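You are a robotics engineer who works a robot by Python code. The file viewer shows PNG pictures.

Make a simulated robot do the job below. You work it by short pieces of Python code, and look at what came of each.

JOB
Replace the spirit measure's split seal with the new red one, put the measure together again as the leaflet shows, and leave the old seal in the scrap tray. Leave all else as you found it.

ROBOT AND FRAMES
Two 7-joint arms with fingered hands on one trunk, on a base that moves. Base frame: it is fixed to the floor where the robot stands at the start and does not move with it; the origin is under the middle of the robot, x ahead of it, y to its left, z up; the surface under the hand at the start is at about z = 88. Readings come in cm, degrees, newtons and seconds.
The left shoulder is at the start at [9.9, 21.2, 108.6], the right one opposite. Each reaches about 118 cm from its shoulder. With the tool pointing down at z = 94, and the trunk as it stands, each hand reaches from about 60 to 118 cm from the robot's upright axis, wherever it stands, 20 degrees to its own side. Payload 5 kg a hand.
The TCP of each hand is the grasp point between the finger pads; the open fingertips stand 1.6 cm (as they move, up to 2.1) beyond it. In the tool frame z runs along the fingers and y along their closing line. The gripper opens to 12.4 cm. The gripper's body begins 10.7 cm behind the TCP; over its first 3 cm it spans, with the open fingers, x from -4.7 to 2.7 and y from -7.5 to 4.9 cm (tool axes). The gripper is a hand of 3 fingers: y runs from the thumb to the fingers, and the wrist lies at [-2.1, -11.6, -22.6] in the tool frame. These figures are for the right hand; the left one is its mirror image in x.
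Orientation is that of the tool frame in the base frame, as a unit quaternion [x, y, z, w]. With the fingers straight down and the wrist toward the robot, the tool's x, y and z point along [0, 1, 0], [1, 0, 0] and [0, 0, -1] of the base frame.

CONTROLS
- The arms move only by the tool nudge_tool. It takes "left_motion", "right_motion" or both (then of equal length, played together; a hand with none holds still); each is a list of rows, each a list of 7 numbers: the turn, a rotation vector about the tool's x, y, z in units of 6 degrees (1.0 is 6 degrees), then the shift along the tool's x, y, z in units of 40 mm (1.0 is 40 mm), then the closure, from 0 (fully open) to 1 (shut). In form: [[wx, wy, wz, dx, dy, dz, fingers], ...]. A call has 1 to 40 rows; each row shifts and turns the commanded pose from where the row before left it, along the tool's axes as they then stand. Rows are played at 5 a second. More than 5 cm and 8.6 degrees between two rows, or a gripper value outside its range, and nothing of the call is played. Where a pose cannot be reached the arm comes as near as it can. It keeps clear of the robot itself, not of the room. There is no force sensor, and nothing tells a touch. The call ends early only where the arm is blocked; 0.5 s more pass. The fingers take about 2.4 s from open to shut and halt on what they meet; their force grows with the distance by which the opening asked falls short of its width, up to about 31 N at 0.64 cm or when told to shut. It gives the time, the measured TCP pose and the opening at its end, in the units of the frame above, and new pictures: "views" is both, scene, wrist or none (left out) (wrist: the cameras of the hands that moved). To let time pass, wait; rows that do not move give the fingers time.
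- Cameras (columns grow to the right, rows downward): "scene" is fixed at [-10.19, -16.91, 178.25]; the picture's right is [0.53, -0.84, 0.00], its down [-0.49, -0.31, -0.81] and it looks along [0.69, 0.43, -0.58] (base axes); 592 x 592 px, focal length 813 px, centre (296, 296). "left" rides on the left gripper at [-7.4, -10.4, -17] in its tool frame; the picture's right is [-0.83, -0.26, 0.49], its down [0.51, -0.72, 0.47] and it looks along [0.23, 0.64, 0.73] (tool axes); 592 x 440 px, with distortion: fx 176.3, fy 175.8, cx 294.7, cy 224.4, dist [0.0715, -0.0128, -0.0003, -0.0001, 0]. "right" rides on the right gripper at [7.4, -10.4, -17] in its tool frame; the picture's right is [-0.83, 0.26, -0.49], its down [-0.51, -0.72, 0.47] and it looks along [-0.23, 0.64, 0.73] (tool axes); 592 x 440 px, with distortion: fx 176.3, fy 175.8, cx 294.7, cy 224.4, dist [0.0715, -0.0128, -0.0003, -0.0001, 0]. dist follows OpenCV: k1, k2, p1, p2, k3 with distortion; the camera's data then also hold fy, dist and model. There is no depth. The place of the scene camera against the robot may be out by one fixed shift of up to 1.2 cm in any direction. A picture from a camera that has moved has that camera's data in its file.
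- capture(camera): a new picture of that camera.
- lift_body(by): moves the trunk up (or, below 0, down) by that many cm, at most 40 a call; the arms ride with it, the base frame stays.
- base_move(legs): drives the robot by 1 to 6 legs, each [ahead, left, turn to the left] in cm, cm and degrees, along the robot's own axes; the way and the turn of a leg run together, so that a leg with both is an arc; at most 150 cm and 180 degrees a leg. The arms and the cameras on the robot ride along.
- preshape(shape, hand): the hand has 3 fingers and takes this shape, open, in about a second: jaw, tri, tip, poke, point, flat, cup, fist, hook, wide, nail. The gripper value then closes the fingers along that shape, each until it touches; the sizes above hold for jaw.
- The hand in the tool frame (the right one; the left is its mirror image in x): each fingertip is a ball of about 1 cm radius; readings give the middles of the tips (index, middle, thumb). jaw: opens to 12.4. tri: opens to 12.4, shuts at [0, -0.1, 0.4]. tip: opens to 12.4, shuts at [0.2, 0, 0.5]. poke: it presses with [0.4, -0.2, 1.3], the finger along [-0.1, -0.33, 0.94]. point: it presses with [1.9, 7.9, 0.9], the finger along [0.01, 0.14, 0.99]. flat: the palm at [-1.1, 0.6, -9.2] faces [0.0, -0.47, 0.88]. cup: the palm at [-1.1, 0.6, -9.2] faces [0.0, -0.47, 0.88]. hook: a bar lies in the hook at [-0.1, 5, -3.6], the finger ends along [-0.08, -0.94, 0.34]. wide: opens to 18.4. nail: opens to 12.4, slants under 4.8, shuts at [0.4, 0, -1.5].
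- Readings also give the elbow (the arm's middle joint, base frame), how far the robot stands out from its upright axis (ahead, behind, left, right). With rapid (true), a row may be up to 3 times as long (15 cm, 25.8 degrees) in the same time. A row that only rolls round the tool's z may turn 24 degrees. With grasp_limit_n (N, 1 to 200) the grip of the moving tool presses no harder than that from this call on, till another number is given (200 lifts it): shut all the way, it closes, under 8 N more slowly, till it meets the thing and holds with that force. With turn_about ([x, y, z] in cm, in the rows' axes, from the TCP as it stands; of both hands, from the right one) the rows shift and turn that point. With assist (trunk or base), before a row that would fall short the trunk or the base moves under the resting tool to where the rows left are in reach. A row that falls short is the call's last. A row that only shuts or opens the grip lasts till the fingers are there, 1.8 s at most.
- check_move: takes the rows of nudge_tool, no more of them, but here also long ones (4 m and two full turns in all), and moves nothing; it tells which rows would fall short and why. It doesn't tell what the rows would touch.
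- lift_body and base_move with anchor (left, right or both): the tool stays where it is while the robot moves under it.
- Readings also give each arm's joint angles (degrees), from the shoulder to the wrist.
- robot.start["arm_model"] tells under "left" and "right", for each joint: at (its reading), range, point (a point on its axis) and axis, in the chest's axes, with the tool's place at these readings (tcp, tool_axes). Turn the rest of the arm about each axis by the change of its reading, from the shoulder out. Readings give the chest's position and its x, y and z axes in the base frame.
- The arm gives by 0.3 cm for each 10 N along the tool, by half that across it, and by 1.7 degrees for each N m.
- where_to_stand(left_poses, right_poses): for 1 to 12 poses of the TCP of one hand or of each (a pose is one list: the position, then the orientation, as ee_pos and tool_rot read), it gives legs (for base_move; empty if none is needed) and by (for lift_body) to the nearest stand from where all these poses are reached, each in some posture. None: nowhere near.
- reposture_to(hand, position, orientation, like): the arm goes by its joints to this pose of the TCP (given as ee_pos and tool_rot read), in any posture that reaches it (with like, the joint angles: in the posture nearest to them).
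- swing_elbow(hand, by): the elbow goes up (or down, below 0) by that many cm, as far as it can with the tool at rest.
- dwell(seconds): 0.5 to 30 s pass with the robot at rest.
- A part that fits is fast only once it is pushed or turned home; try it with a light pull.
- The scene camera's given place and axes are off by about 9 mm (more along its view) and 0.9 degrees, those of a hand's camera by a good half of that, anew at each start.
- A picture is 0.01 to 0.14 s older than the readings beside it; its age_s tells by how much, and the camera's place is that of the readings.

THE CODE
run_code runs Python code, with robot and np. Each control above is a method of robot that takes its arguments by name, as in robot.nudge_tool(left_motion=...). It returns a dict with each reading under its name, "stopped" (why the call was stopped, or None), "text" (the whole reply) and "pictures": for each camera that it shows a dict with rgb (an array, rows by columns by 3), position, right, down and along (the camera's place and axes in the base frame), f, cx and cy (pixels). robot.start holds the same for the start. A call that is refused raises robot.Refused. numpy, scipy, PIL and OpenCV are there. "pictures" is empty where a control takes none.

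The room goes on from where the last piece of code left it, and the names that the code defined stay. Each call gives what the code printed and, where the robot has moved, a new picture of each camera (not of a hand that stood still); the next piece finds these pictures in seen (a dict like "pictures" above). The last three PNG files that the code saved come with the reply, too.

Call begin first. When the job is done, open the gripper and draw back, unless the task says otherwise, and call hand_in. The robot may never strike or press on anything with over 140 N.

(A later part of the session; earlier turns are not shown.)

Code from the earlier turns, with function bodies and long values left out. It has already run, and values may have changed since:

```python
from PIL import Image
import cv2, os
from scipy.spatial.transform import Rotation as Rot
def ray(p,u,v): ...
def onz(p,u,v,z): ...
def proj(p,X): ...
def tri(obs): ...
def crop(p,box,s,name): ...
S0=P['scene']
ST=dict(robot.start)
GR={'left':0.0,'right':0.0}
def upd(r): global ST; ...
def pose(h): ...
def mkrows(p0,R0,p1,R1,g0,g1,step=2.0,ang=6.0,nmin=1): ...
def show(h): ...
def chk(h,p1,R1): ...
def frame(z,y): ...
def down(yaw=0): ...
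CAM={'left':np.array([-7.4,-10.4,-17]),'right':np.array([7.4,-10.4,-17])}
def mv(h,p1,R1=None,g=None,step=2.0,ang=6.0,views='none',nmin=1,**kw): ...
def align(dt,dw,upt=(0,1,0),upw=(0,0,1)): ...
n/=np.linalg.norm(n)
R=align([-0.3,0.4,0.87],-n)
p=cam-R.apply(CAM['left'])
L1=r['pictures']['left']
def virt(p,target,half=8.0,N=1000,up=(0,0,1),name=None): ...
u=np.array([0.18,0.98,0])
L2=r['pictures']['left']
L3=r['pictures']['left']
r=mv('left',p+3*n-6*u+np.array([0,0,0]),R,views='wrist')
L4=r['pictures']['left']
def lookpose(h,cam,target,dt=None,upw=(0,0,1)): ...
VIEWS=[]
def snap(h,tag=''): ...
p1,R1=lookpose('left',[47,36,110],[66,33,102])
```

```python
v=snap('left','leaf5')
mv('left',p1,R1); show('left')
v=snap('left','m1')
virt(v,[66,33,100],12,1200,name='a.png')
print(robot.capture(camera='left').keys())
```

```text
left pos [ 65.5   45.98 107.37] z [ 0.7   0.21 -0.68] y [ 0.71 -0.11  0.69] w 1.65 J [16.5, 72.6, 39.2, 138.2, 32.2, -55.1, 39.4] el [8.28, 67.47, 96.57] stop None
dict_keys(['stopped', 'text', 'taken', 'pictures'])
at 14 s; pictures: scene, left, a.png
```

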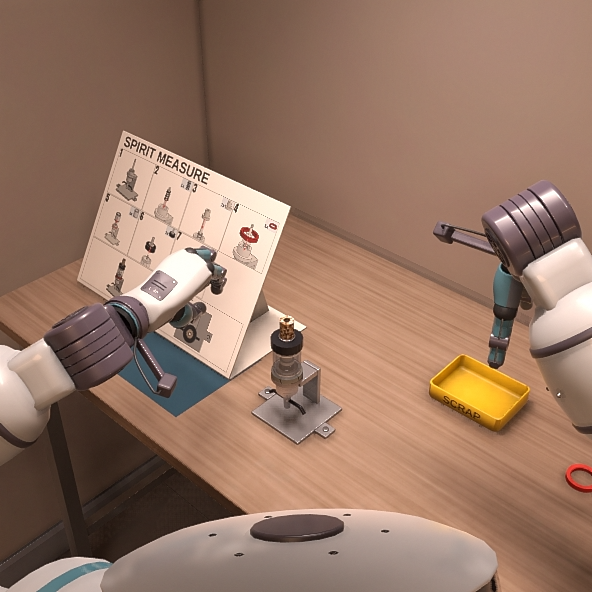

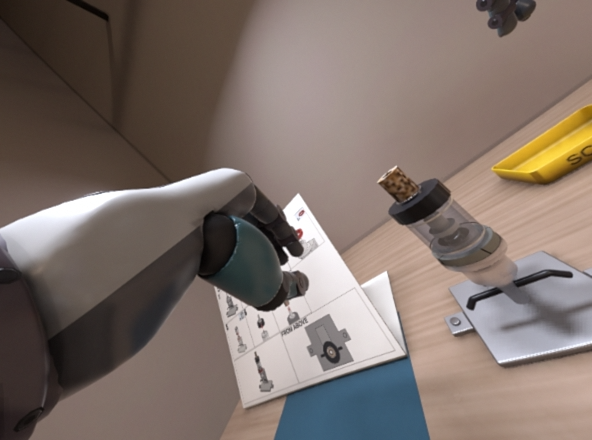

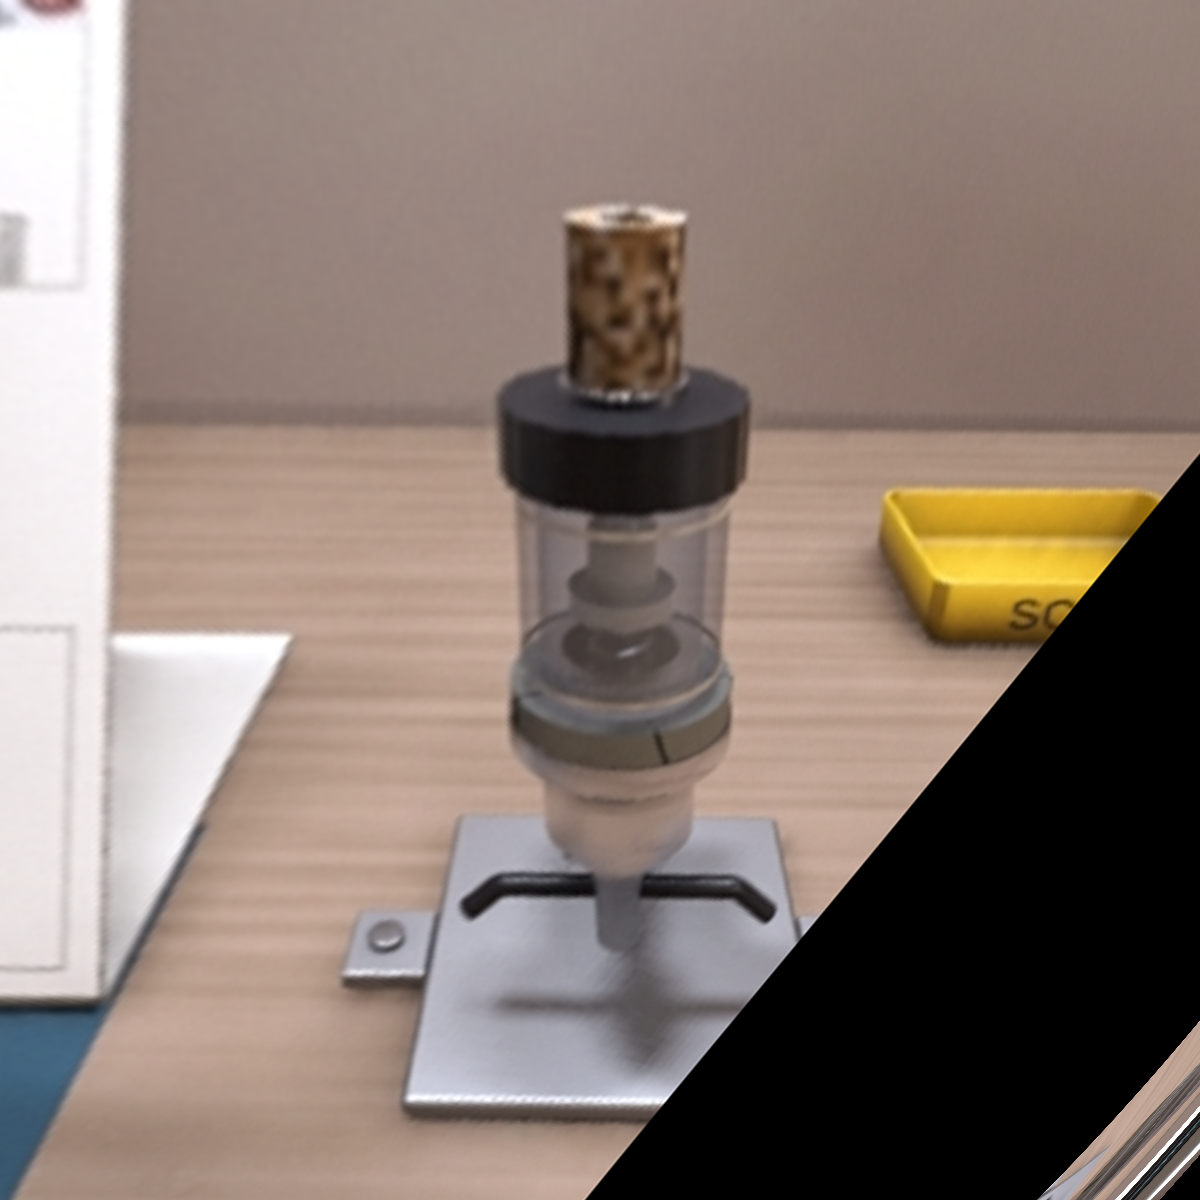

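```python
def chkpath(h,wps,verbose=True):
    p0,R0=pose(h);rows=[]
    for p1,R1 in wps:
        p1=np.array(p1,float)
        rv=(R0.inv()*R1).as_rotvec();d=R0.inv().apply(p1-p0)
        rows.append([float(x) for x in list(np.degrees(rv)/6)+list(d/4)+[GR[h]]]);p0,R0=p1,R1
    r=robot.check_move(**{h+'_motion':rows})
    if verbose: print(r['text'])
    return r
for h in ('left','right'):
    for s in (1,-1):
        print('==',h,s)
        chkpath(h,[([66,33,118],down(0)),([66,33,105],down(0))]+[([66,33,105],down(s*a)) for a in range(15,181,15)])
```

```text
== left 1
left hand would fall short: row 12, 13, 14 (row 12: joint 2, 7 at its end (1 is at the shoulder); short by 0.1 cm and 13.0 degrees; another posture of the arm reaches the last pose; with assist the robot looks for a place from which the rows are in reach)
left fingertips at the last pose, as now bent (base frame): [[64.2, 33.8, 104.5], [64.2, 31.5, 104.4], [68.1, 33.0, 104.5]]
== left -1
every row is in reach
left fingertips at the last pose, as now bent (base frame): [[64.2, 33.8, 104.5], [64.2, 31.5, 104.4], [68.1, 33.0, 104.5]]
== right 1
every row is in reach
right fingertips at the last pose, as now bent (base frame): [[58.9, 32.2, 104.6], [58.8, 34.7, 104.5], [73.2, 33.1, 104.8]]
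== right -1
right hand would fall short: row 7, 8, 9, 10, 11, 12, 13, 14 (row 7: joint 2, 6 at its end (1 is at the shoulder); short by 0.1 cm and 3.0 degrees; another posture of the arm reaches the last pose; with assist the robot looks for a place from which the rows are in reach)
right fingertips at the last pose, as now bent (base frame): [[58.9, 32.2, 104.6], [58.8, 34.7, 104.5], [73.2, 33.1, 104.8]]
at 14 s; pictures: scene
```

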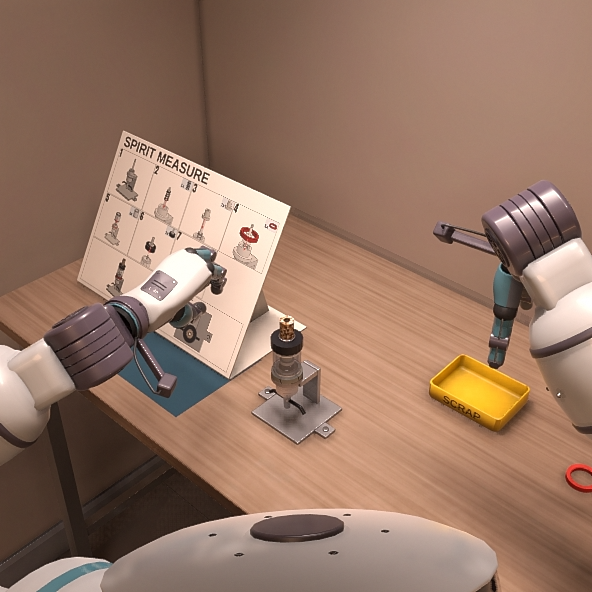

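```python
mv('left',[60,48,120],down(0)); 
for tag,pp,yw in [('A',[66,33,118],0),('B',[66,33,118],-60),('E',[66,35,118],-105),('C',[64,36,118],45)]:
    mv('left',pp,down(yw)); show('left'); snap('left',tag)
def sheet(vs,name,s=1):
    ims=[v['rgb'] for v in vs]
    while len(ims)%2: ims.append(np.zeros_like(ims[0]))
    im=Image.fromarray(np.vstack([np.hstack(ims[i:i+2]) for i in range(0,len(ims),2)]))
    im.resize((int(im.width*s),int(im.height*s)),Image.BICUBIC).save(name)
sheet(VIEWS[-4:],'a.png')
```

```text
left pos [ 66.35  32.98 118.36] z [ 0.  0. -1.] y [1. 0. 0.] w 1.65 J [13.2, 117.4, 50.0, 113.2, 97.5, -73.5, 44.8] el [21.5, 62.26, 130.62] stop None
left pos [ 65.86  33.12 117.72] z [-0. -0. -1.] y [ 0.5  -0.87  0.  ] w 1.65 J [-0.9, 114.3, 60.8, 99.4, 131.1, -73.8, -28.3] el [24.74, 63.36, 126.0] stop None
left pos [ 66.18  34.96 118.06] z [ 0. -0. -1.] y [-0.27 -0.96 -0.  ] w 1.65 J [-12.5, 121.8, 68.3, 84.1, 146.5, -97.5, -72.8] el [31.64, 60.02, 126.97] stop None
left pos [ 63.93  35.84 118.05] z [-0. -0. -1.] y [ 0.7   0.71 -0.  ] w 1.65 J [16.0, 124.5, 46.2, 115.5, 91.5, -94.1, 89.1] el [22.29, 59.17, 135.98] stop None
at 29 s; pictures: scene, left, a.png
```

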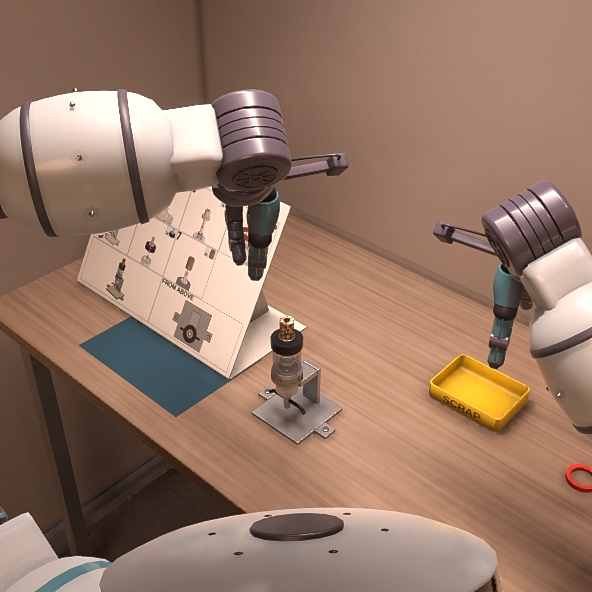

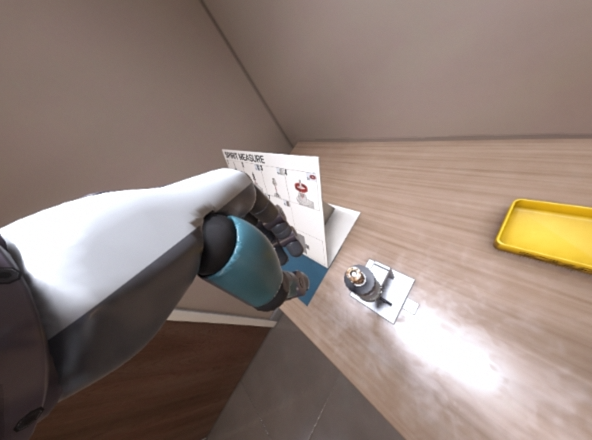

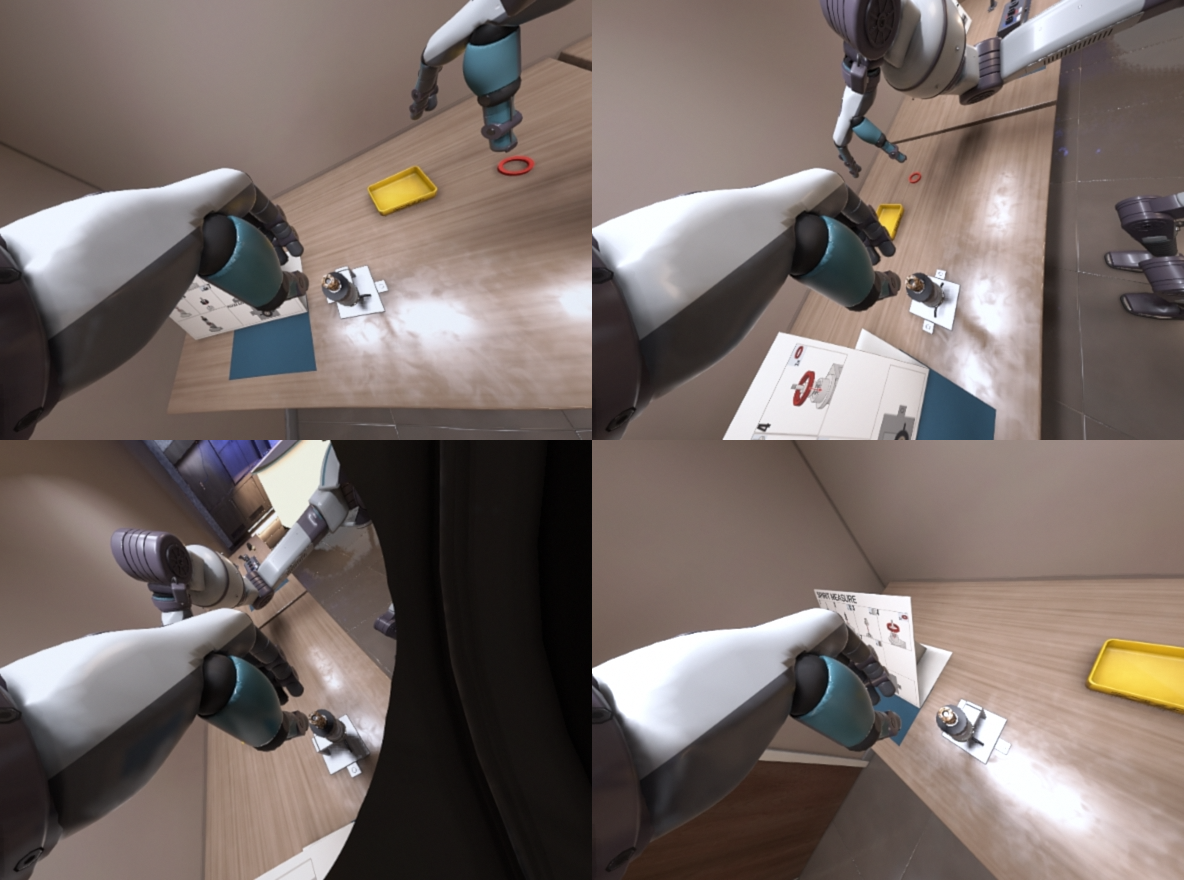

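```python
def rd(h,tag=''):
    print(tag,ST[h+'_ee_pos'],ST[h+'_tool_rot'],ST['chest position'],ST['robot x, y, heading'],ST['clock'])
rd('left','now')
upd(robot.dwell(seconds=1.0));rd('left','dwell')
upd(robot.dwell(seconds=1.0));rd('left','dwell')
g=GR['left']
for i in range(2):
    upd(robot.nudge_tool(left_motion=[[0,0,0,0,0,0,g]]));rd('left','zero')
for i in range(3):
    upd(robot.nudge_tool(left_motion=[[0,0,0,0,0,-0.25,g]]*2));rd('left','up2')
    upd(robot.nudge_tool(left_motion=[[0,0,0,0,0,0.25,g]]*2));rd('left','dn2')
upd(robot.dwell(seconds=1.0));rd('left','dwell')
```

```text
now [63.93, 35.84, 118.05] [0.381, 0.925, -0.001, -0.002] [8.14, -0.04, 110.38] [-0.21, 0.2, -0.1] 28.7
dwell [63.91, 35.85, 118.04] [0.383, 0.924, -0.001, -0.003] [8.14, -0.03, 110.38] [-0.21, 0.2, -0.1] 29.7
dwell [63.91, 35.85, 118.04] [0.383, 0.924, -0.001, -0.003] [8.13, -0.03, 110.38] [-0.21, 0.2, -0.1] 30.7
zero [63.91, 35.85, 118.04] [0.383, 0.924, -0.001, -0.003] [8.13, -0.03, 110.38] [-0.21, 0.2, -0.1] 30.9
zero [63.91, 35.85, 118.04] [0.383, 0.924, -0.001, -0.003] [8.13, -0.03, 110.38] [-0.21, 0.2, -0.1] 31.2
up2 [63.99, 35.91, 120.19] [0.383, 0.924, -0.001, -0.003] [8.13, -0.04, 110.38] [-0.21, 0.2, -0.1] 32.1
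dn2 [63.91, 36.01, 118.0] [0.383, 0.924, -0.001, -0.003] [8.14, -0.03, 110.35] [-0.21, 0.2, -0.1] 33.0
up2 [63.75, 35.93, 120.1] [0.383, 0.924, -0.001, -0.003] [8.12, -0.02, 110.35] [-0.21, 0.2, -0.1] 33.8
dn2 [63.89, 35.9, 117.91] [0.383, 0.924, -0.001, -0.003] [8.14, -0.03, 110.35] [-0.21, 0.2, -0.1] 34.6
up2 [63.87, 35.8, 120.1] [0.383, 0.924, -0.001, -0.003] [8.14, -0.02, 110.35] [-0.21, 0.2, -0.1] 35.5
dn2 [63.77, 36.01, 118.32] [0.383, 0.924, -0.001, -0.003] [8.05, 0.02, 110.44] [-0.21, 0.2, -0.1] 36.4
dwell [63.72, 35.99, 118.27] [0.383, 0.924, -0.001, -0.003] [8.05, 0.02, 110.43] [-0.21, 0.2, -0.1] 37.4
at 37 s; pictures: scene
```

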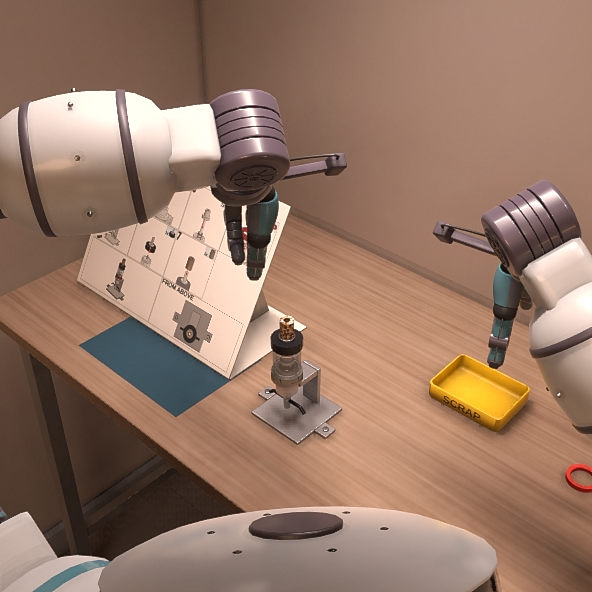

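```python
CMD={'left':(np.array([63.87,35.92,118.08]),down(45)),'right':(np.array([80.21,3.94,109.14]),down(0))}
LOG={'left':[],'right':[]}
def apply_rows(h,rows):
    p,R=CMD[h]
    for r in rows:
        p=p+R.apply(np.array(r[3:6])*4); R=R*Rot.from_rotvec(np.radians(np.array(r[:3])*6))
    CMD[h]=(p,R); GR[h]=rows[-1][6]
def err(h):
    p,R=pose(h);pc,Rc=CMD[h]
    return p-pc,np.degrees((R*Rc.inv()).as_rotvec())
def play(h,rows,views='none',quiet=False,**kw):
    r=None
    while rows:
        part,rows=rows[:40],rows[40:]
        a={h+'_motion':[[float(x) for x in q] for q in part]}; a.update(kw)
        r=upd(robot.nudge_tool(**a))
        apply_rows(h,part)
        if r['stopped']:
            print('STOPPED',r['stopped'],'\n',r['text']); raise RuntimeError('stopped')
    LOG[h].append((CMD[h],pose(h)))
    if not quiet:
        e=err(h); print(h,'cmd',CMD[h][0],'yaw %.1f'%yaw_of(CMD[h][1]),'err',e[0],e[1],'w',ST[h+'_gripper_width'])
    return r
def yaw_of(R):
    y=R.apply([0,1,0]);return np.degrees(np.arctan2(y[1],y[0]))
def mv(h,p1=None,R1=None,g=None,step=2.0,ang=6.0,nmin=1,quiet=False,**kw):
    p0,R0=CMD[h]
    if R1 is None: R1=R0
    if p1 is None: p1=p0
    g1=GR[h] if g is None else g
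    return play(h,mkrows(p0,R0,np.array(p1,float),R1,GR[h],g1,step,ang,nmin),quiet=quiet,**kw)
def rel(h,d,**kw): return mv(h,CMD[h][0]+np.array(d,float),**kw)
def snap(h,tag='',settle=0.5):
    if settle: upd(robot.dwell(seconds=settle))
    pic=dict(robot.capture(camera=h)['pictures'][h]); pic['h']=h; pic['tag']=tag
    pic['tcp']={k:pose(k) for k in('left','right')}; pic['cmd']=dict(CMD); pic['tips']={k:ST[k+'_fingertips'] for k in('left','right')}
    VIEWS.append(pic); return pic
OLDV=list(VIEWS); VIEWS=[]
for tag,pp,yw in [('a',[62,42,114],45),('b',[62,42,114],0),('c',[60,46,104],0),('d',[58,44,102],30),('e',[60,44,114],-30),('f',[66,33,114],-30),('g',[70,33,114],-65),('h',[72,30,114],0)]:
    mv('left',pp,down(yw)); snap('left',tag)
sheet(VIEWS[-8:],'a.png')
```

```text
left cmd [ 62.  42. 114.] yaw 45.0 err [-0.02  0.12  0.19] [-0.08  0.41 -0.03] w 1.65
left cmd [ 62.  42. 114.] yaw 0.0 err [ 0.06 -0.03 -0.09] [ 0.49  0.16 -0.32] w 1.65
left cmd [ 60.  46. 104.] yaw 0.0 err [-0.1   0.07  0.07] [ 0.32  0.   -0.16] w 1.65
left cmd [ 58.  44. 102.] yaw 30.0 err [-0.04 -0.04  0.02] [ 0.48  0.38 -0.  ] w 1.65
left cmd [ 60.  44. 114.] yaw -30.0 err [-0.09  0.03  0.07] [0.14 0.21 0.  ] w 1.65
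left cmd [ 66.  33. 114.] yaw -30.0 err [-0.1   0.   -0.07] [0.18 0.37 0.  ] w 1.65
left cmd [ 70.  33. 114.] yaw -65.0 err [ 0.08  0.14 -0.04] [ 0.12  0.5  -0.04] w 1.65
left cmd [ 72.  30. 114.] yaw 0.0 err [ 0.04  0.05 -0.03] [0.08 0.41 0.16] w 1.65
at 56 s; pictures: scene, left, a.png
```

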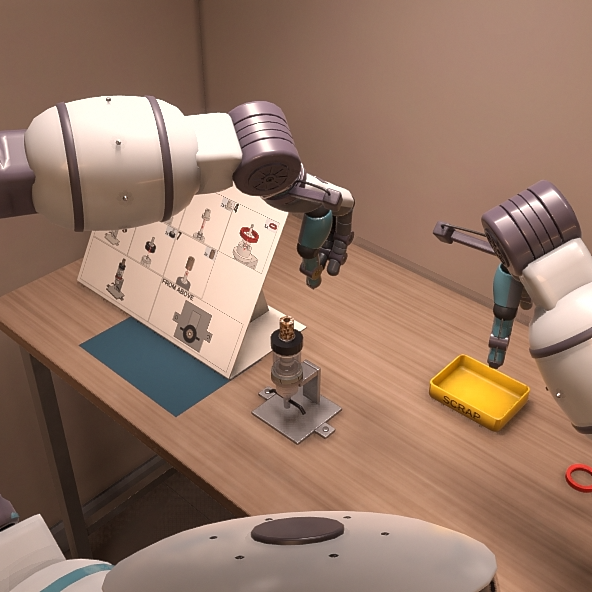

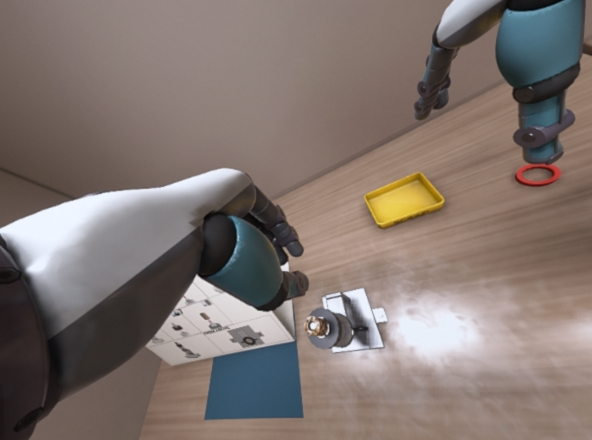

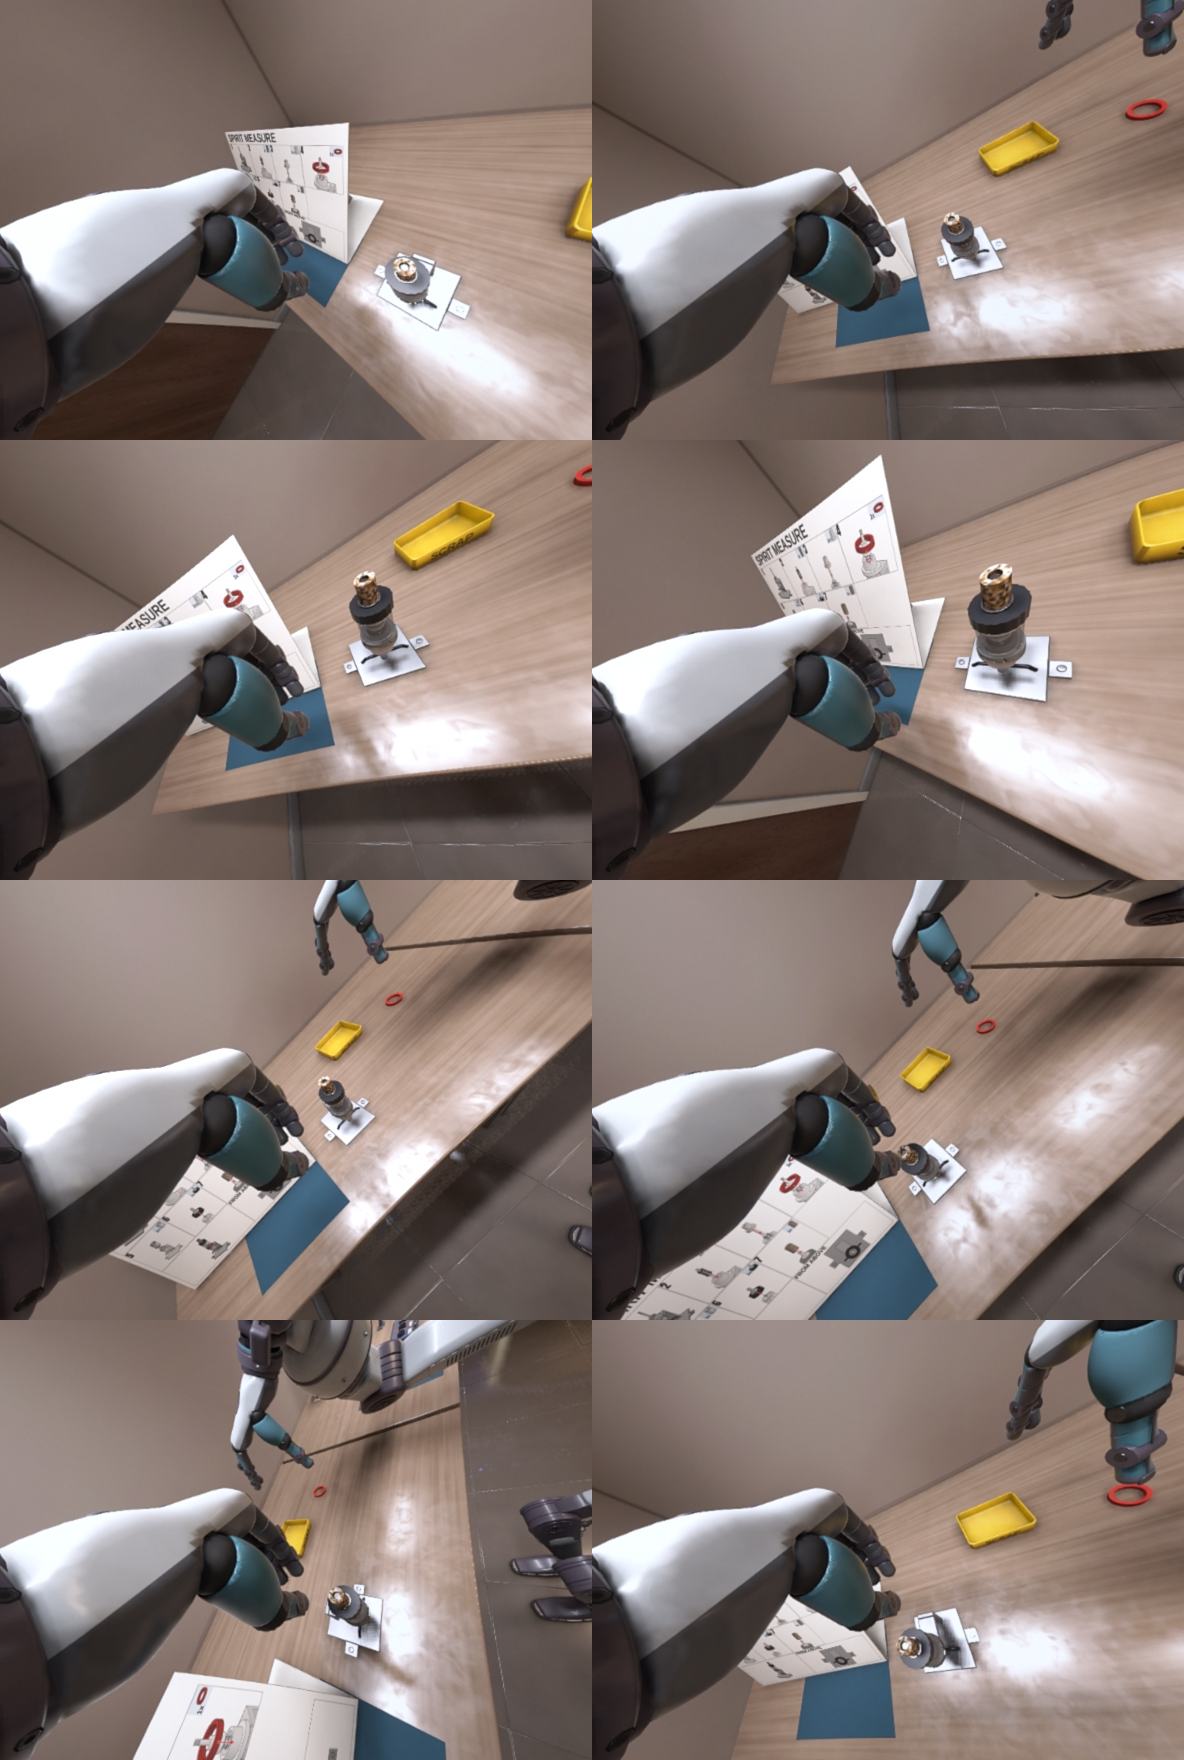

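```python
mv('left',[58,62,120],down(-20))
for tag,pp,yw in [('a',[80,-9,104],0),('b',[74,-16,98],0),('c',[78,-12,100],40),('d',[62,20,114],0),('e',[60,21,104],0),('f',[58,21,102],-25),('g',[62,22,114],35),('h',[68,31,115],65)]:
    mv('right',pp,down(yw)); snap('right',tag)
sheet(VIEWS[-8:],'a.png'); show('right')
```

```text
left cmd [ 58.  62. 120.] yaw -20.0 err [-0.02  0.1  -0.07] [0.12 0.23 0.46] w 1.65
right cmd [ 80.  -9. 104.] yaw 0.0 err [0.17 0.22 0.  ] [ 0.08 -0.08  0.  ] w 12.37
right cmd [ 74. -16.  98.] yaw 0.0 err [ 0.18 -0.13  0.17] [ 0.16 -0.16 -0.08] w 12.37
right cmd [ 78. -12. 100.] yaw 40.0 err [ 0.13 -0.11  0.22] [0.  0.  0.2] w 12.37
right cmd [ 62.  20. 114.] yaw -0.0 err [0.12 0.02 0.05] [-0.49  0.   -0.16] w 12.37
right cmd [ 60.  21. 104.] yaw -0.0 err [-0.11 -0.02 -0.03] [-0.32  0.    0.  ] w 12.37
right cmd [ 58.  21. 102.] yaw -25.0 err [ 0.04 -0.06  0.21] [ 0.22 -0.13 -0.16] w 12.37
right cmd [ 62.  22. 114.] yaw 35.0 err [0.06 0.08 0.03] [-0.36  0.06 -0.18] w 12.37
right cmd [ 68.  31. 115.] yaw 65.0 err [ 0.17 -0.03  0.27] [-0.11  0.02  0.18] w 12.38
right pos [ 68.17  31.01 115.24] z [ 0.  0. -1.] y [0.42 0.91 0.  ] w 12.38 J [140.6, 3.7, -73.3, 81.3, 92.1, -73.7, 16.7] el [55.97, -20.83, 122.69] stop None
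at 81 s; pictures: scene, right, left, a.png
```

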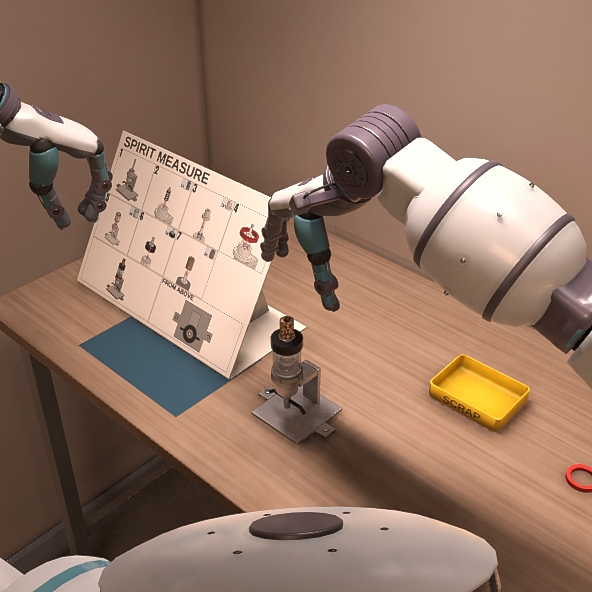

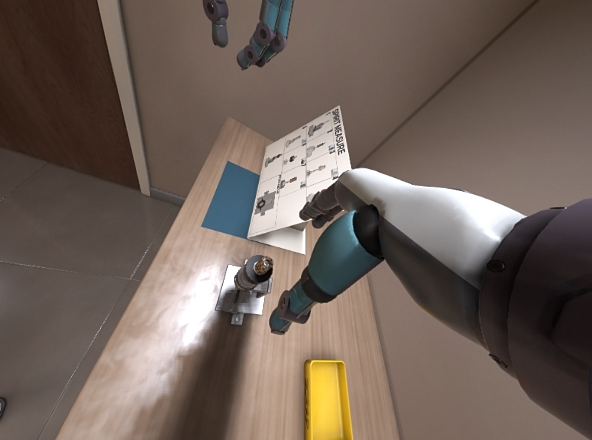

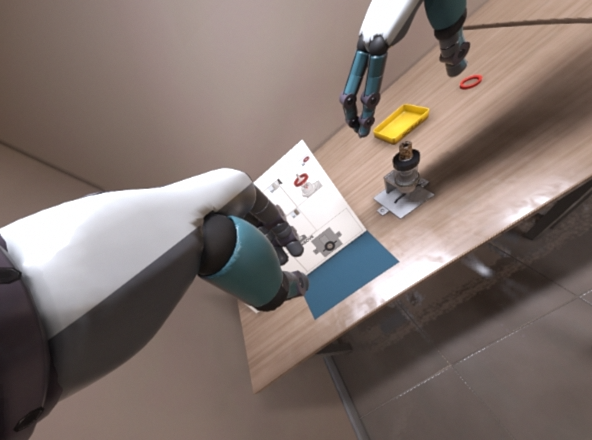

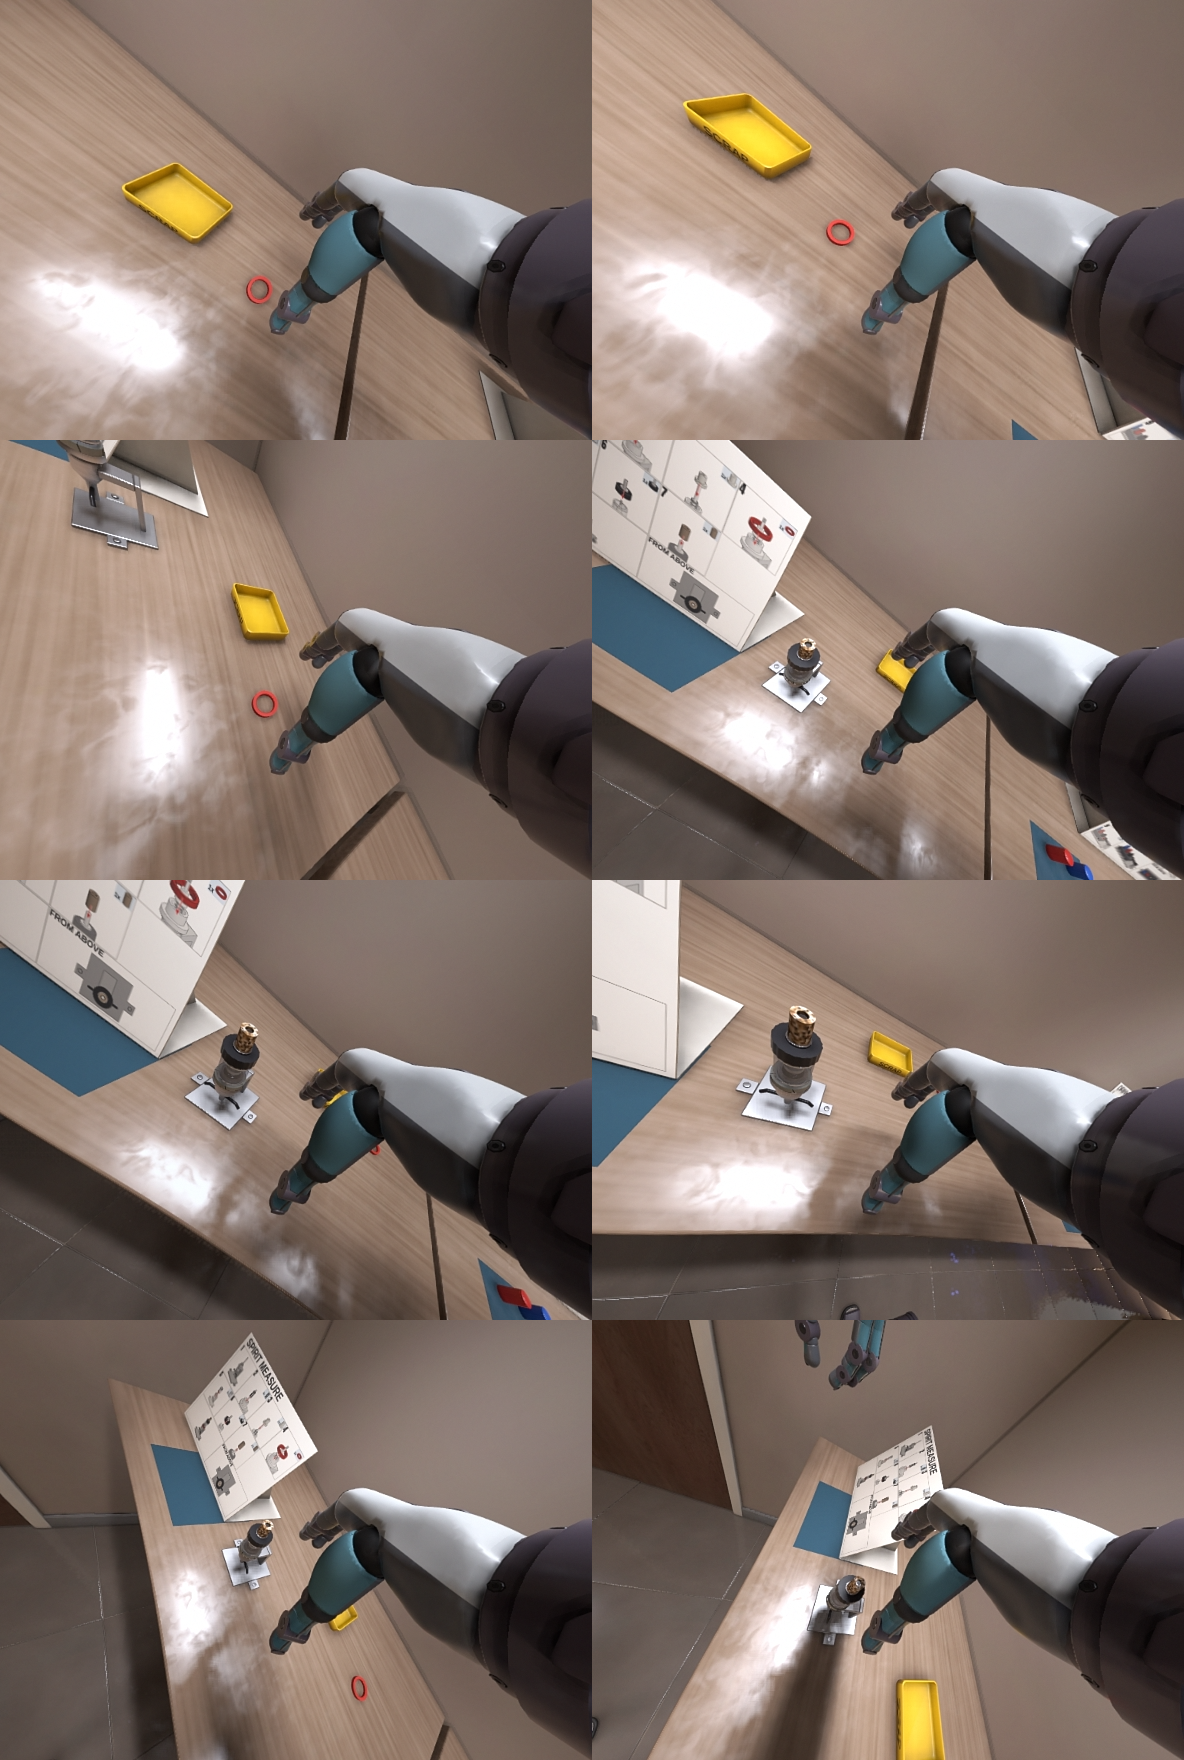

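```python
from scipy.optimize import least_squares
V={v['h'][0]+v['tag']:v for v in VIEWS}
S0=dict(S0);S0['h']='scene';V['s']=S0
OBS={
'la':dict(ck=(405,267),sL=(381,271),sR=(460,309),mFR=(326,307),lTR=(349,123),fRR=(383,200),lTL=(225,132)),
'lb':dict(ck=(361,217),sL=(350,260),sR=(407,244),mFR=(338,330),mFL=(244,346),lTR=(257,166),fRR=(313,217),red=(554,109)),
'lc':dict(ck=(364,137),sL=(349,226),sR=(419,201),mFR=(335,304),mFL=(225,330),lTR=(233,95),fRR=(309,187)),
'ld':dict(ck=(403,134),sL=(369,221),sR=(470,228),lTR=(289,15),fRR=(353,157),lTL=(159,114)),
'le':dict(ck=(325,201),sL=(329,255),sR=(363,222),mFR=(350,321),mFL=(262,415),red=(394,118)),
'lf':dict(ck=(314,273),sL=(323,308),sR=(359,269),mFR=(346,405),red=(394,146)),
'lg':dict(ck=(337,274),sL=(351,329),sR=(360,268),lTR=(174,352),fRR=(275,339),red=(320,171)),
'lh':dict(ck=(316,326),sR=(388,315),mFR=(303,417),mFL=(205,418),red=(538,175)),
'ra':dict(red=(259,289)),'rb':dict(red=(248,232)),
'rc':dict(red=(264,263),sL=(115,57),sR=(117,101),fRR=(208,77)),
'rd':dict(ck=(215,204),sL=(184,226),sR=(229,259),mFR=(80,252),lTR=(219,77),fRR=(212,174)),
're':dict(ck=(249,148),sL=(199,197),sR=(250,236),mFR=(79,217),fRR=(227,149)),
'rf':dict(ck=(211,134),sL=(154,205),sR=(233,229),fRR=(152,125)),
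'rg':dict(ck=(268,205),sR=(254,264),mFR=(173,206),mFL=(151,124),lTR=(318,130),fRR=(280,199),lTL=(251,12),red=(359,368)),
'rh':dict(ck=(265,265),sR=(237,319),mFR=(201,226),mFL=(227,161),fRR=(305,254),lTL=(339,106)),
's':dict(ck=(286.7,320),sL=(267.5,391.5),sR=(325.6,429.5),mFR=(177,415),mFL=(80,344),lTR=(290.5,206),lTL=(123,131),fRR=(307,327),red=(581,478))}
# nominal mount, from the pictures' own data
MOUNT={}
for h in('left','right'):
    ps=[];Rs=[]
    for v in VIEWS:
        if v['h']==h:
            p,R=v['tcp'][h]; ps.append(R.inv().apply(v['position']-p)); Rs.append((R.inv()*Rot.from_matrix(np.stack([v['right'],v['down'],v['along']],1))).as_quat())
    MOUNT[h]=(np.mean(ps,0),Rot.from_quat(Rs).mean()); print(h,MOUNT[h][0],np.std(ps,0))
CAL={'left':np.zeros(6),'right':np.zeros(6),'scene':np.zeros(6)}
def camof(v,cal=None,dp=None,src='cmd'):
    cal=CAL if cal is None else cal; h=v['h']; c=cal[h]
    q={k:v[k] for k in v if k in('rgb','f','fy','cx','cy','dist','h')}
    if h=='scene':
        pos=S0['position']+c[:3]; Rc=Rot.from_matrix(np.stack([S0['right'],S0['down'],S0['along']],1))*Rot.from_rotvec(np.radians(c[3:]))
    else:
        p,R=v[src][h]
        if dp is not None: p=p+dp[:3]; R=Rot.from_rotvec(np.radians(dp[3:]))*R
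        pos=p+R.apply(MOUNT[h][0]+c[:3]); Rc=R*MOUNT[h][1]*Rot.from_rotvec(np.radians(c[3:]))
    M=Rc.as_matrix(); q.update(position=pos,right=M[:,0],down=M[:,1],along=M[:,2]); return q
def BA(OBS,sp=0.05,sr=0.15,spx=0.5,src='cmd',wm=0.3):
    names=sorted({k for o in OBS.values() for k in o}); vs=[k for k in OBS if k!='s']
    X0=np.array([tri([(camof(V[k]),*o[nm]) for k,o in OBS.items() if nm in o])[0] for nm in names])
    def unpack(x):
        return {'left':x[:6],'right':x[6:12],'scene':x[12:18]},dict(zip(names,x[18:18+3*len(names)].reshape(-1,3))),dict(zip(vs,x[18+3*len(names):].reshape(-1,6)))
    def f(x,rep=False):
        cal,X,dp=unpack(x);res=[];out={}
        for k,o in OBS.items():
            c=camof(V[k],cal,dp.get(k),src); e=proj(c,np.array([X[nm] for nm in o]))-np.array(list(o.values()))
            res.append(e.ravel()/spx); out[k]=dict(zip(o,e))
        if rep: return out
        res+= [cal['left']/np.array([.4]*3+[.6]*3),cal['right']/np.array([.4]*3+[.6]*3),cal['scene']/np.array([1.]*3+[1.]*3)]
        for k in vs:
            h=V[k]['h'];pc,Rc=V[k]['cmd'][h];pm,Rm=V[k]['tcp'][h]
            m=np.r_[pm-pc,np.degrees((Rm*Rc.inv()).as_rotvec())]
            res.append(dp[k]/np.array([sp]*3+[sr]*3)); res.append((dp[k]-m)/np.array([.1]*3+[.2]*3))
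        return np.concatenate(res)
    s=least_squares(f,np.r_[np.zeros(18),X0.ravel(),np.zeros(6*len(vs))],loss='soft_l1',f_scale=2)
    cal,X,dp=unpack(s.x); return cal,X,dp,f(s.x,True),s
cal,X,dp,out,s=BA(OBS,0.1,0.3,0.7)
print(cal);print(X)
for k in out: print(k,dp.get(k),{a:tuple(np.round(b,1).tolist()) for a,b in out[k].items()})
```

```text
left [ -7.42 -10.29 -17.  ] [0.09 0.07 0.03]
right [  7.42 -10.32 -17.05] [0.06 0.08 0.11]
{'left': array([ 0.23,  0.58,  0.31,  0.2 , -0.03,  0.13]), 'right': array([ 0.22, -0.97, -0.44, -0.48,  0.43, -0.04]), 'scene': array([ 0.16, -0.07, -0.57, -0.18,  0.37,  0.02])}
{'ck': array([ 66.91,  32.44, 107.57]), 'fRR': array([88.44, 42.02, 88.17]), 'lTL': array([ 91.66,  83.86, 114.62]), 'lTR': array([ 84.62,  42.9 , 114.36]), 'mFL': array([63.33, 72.84, 88.12]), 'mFR': array([58.35, 47.39, 88.27]), 'red': array([79.28, -9.79, 88.43]), 'sL': array([70.24, 38.24, 88.66]), 'sR': array([67.86, 26.06, 88.59])}
la [-0.01  0.07  0.18 -0.01  0.17 -0.02] {'ck': (0.0, 0.1), 'sL': (0.1, -0.5), 'sR': (0.0, -0.3), 'mFR': (-0.8, 0.3), 'lTR': (-0.4, -1.0), 'fRR': (0.9, 0.7), 'lTL': (-0.1, 0.3)}
lb [ 0.   -0.   -0.05  0.38  0.08 -0.15] {'ck': (-0.3, 1.3), 'sL': (-0.2, -0.1), 'sR': (0.2, -0.7), 'mFR': (0.3, -0.4), 'mFL': (-0.3, 0.5), 'lTR': (0.6, -0.2), 'fRR': (-0.6, 0.1), 'red': (0.2, 0.2)}
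lc [-0.13  0.02  0.04  0.33 -0.01 -0.16] {'ck': (0.8, 0.3), 'sL': (0.2, 0.2), 'sR': (0.3, -0.3), 'mFR': (-0.4, 0.1), 'mFL': (0.1, -0.2), 'lTR': (-0.1, 0.3), 'fRR': (-2.0, -0.4)}
ld [-0.09 -0.1   0.01  0.38  0.37 -0.04] {'ck': (0.7, -0.3), 'sL': (0.3, 0.5), 'sR': (-0.5, 0.6), 'lTR': (-0.2, -0.2), 'fRR': (0.2, 0.2), 'lTL': (-0.2, 0.8)}
le [-0.03 -0.02  0.01  0.09  0.17  0.07] {'ck': (-0.3, -0.6), 'sL': (0.3, 0.4), 'sR': (0.2, -0.4), 'mFR': (0.1, -0.2), 'mFL': (0.1, -0.2), 'red': (0.0, 0.8)}
lf [ 0.   -0.05 -0.03  0.15  0.24 -0.  ] {'ck': (-1.1, -1.2), 'sL': (-0.2, 0.1), 'sR': (1.9, 0.3), 'mFR': (0.4, -0.5), 'red': (-0.0, 0.7)}
lg [ 0.03  0.06 -0.09  0.08  0.4   0.06] {'ck': (0.0, -0.2), 'sL': (0.3, 0.5), 'sR': (-1.0, 0.5), 'lTR': (0.5, 0.1), 'fRR': (0.4, -0.9), 'red': (-0.2, 0.4)}
lh [0.05 0.11 0.04 0.02 0.23 0.1 ] {'ck': (-2.2, 0.1), 'sR': (-6.6, -0.3), 'mFR': (1.1, 0.1), 'mFL': (0.1, 0.2), 'red': (0.3, -0.2)}
ra [ 0.06  0.13 -0.01  0.01  0.03 -0.  ] {'red': (-0.2, 0.3)}
rb [ 0.06 -0.04  0.1   0.    0.    0.  ] {'red': (-0.1, -0.0)}
rc [ 0.04 -0.09  0.1   0.01 -0.01  0.18] {'red': (0.3, 0.1), 'sL': (-0.0, -0.1), 'sR': (-0.3, 0.1), 'fRR': (0.1, 0.4)}
rd [ 0.08 -0.    0.06 -0.17 -0.04 -0.  ] {'ck': (0.7, 0.1), 'sL': (0.2, 0.1), 'sR': (-0.1, 0.1), 'mFR': (-0.3, -0.3), 'lTR': (-0.4, -0.6), 'fRR': (0.5, 0.5)}
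re [-0.08 -0.02 -0.04 -0.09 -0.09 -0.01] {'ck': (-0.3, 1.2), 'sL': (0.4, 0.4), 'sR': (0.0, 0.8), 'mFR': (-0.1, -0.9), 'fRR': (-0.1, -3.0)}
rf [ 0.03  0.02  0.12  0.12 -0.09  0.05] {'ck': (-0.3, 0.1), 'sL': (-0.0, -0.5), 'sR': (0.7, -0.6), 'fRR': (-0.6, 0.6)}
rg [ 0.04  0.02 -0.02 -0.34  0.05 -0.22] {'ck': (-0.7, -0.0), 'sR': (-0.1, 0.9), 'mFR': (0.2, -0.3), 'mFL': (0.0, -0.2), 'lTR': (-0.3, 0.8), 'fRR': (0.5, -0.9), 'lTL': (0.1, 0.2), 'red': (0.3, -0.1)}
rh [ 0.15  0.04  0.17 -0.03 -0.09 -0.02] {'ck': (0.8, -2.7), 'sR': (0.0, 0.2), 'mFR': (-0.0, 0.5), 'mFL': (0.9, 0.2), 'fRR': (-0.3, 0.8), 'lTL': (-0.2, -0.5)}
s None {'ck': (-0.2, 0.3), 'sL': (0.1, -0.3), 'sR': (-0.1, -0.1), 'mFR': (-0.3, 0.6), 'mFL': (-0.1, 0.2), 'lTR': (0.4, 0.4), 'lTL': (0.7, -0.6), 'fRR': (-0.5, 0.1), 'red': (0.2, -0.6)}
at 81 s; pictures: none, as the robot has not moved
```

```python
from PIL import ImageDraw
def patches(names,name,r=8,z=10):
    items=[(k,nm) for nm in names for k in OBS if nm in OBS[k]]
    W=(2*r+1)*z;nc=8;nr=(len(items)+nc-1)//nc
    im=Image.new('RGB',(nc*(W+4),nr*(W+4)));d=ImageDraw.Draw(im)
    for i,(k,nm) in enumerate(items):
        u,v=OBS[k][nm]
        M=np.array([[1/z,0,u-(W/2-.5)/z],[0,1/z,v-(W/2-.5)/z]])
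        pa=cv2.warpAffine(V[k]['rgb'],M,(W,W),flags=cv2.INTER_CUBIC|cv2.WARP_INVERSE_MAP)
        x0,y0=(i%nc)*(W+4),(i//nc)*(W+4); im.paste(Image.fromarray(pa),(x0,y0))
        cx,cy=x0+W/2,y0+W/2
        d.ellipse([cx-2,cy-2,cx+2,cy+2],fill=(0,255,0)); d.text((x0+2,y0+2),k+' '+nm,fill=(255,0,255))
        e=out[k][nm]*z; d.ellipse([cx+e[0]-2,cy+e[1]-2,cx+e[0]+2,cy+e[1]+2],fill=(0,200,255))
    im.save(name)
patches(['ck','sL','sR'],'a.png'); patches(['mFR','mFL','lTR','fRR','lTL'],'b.png')
```

```text
at 81 s; pictures: a.png, b.png
```

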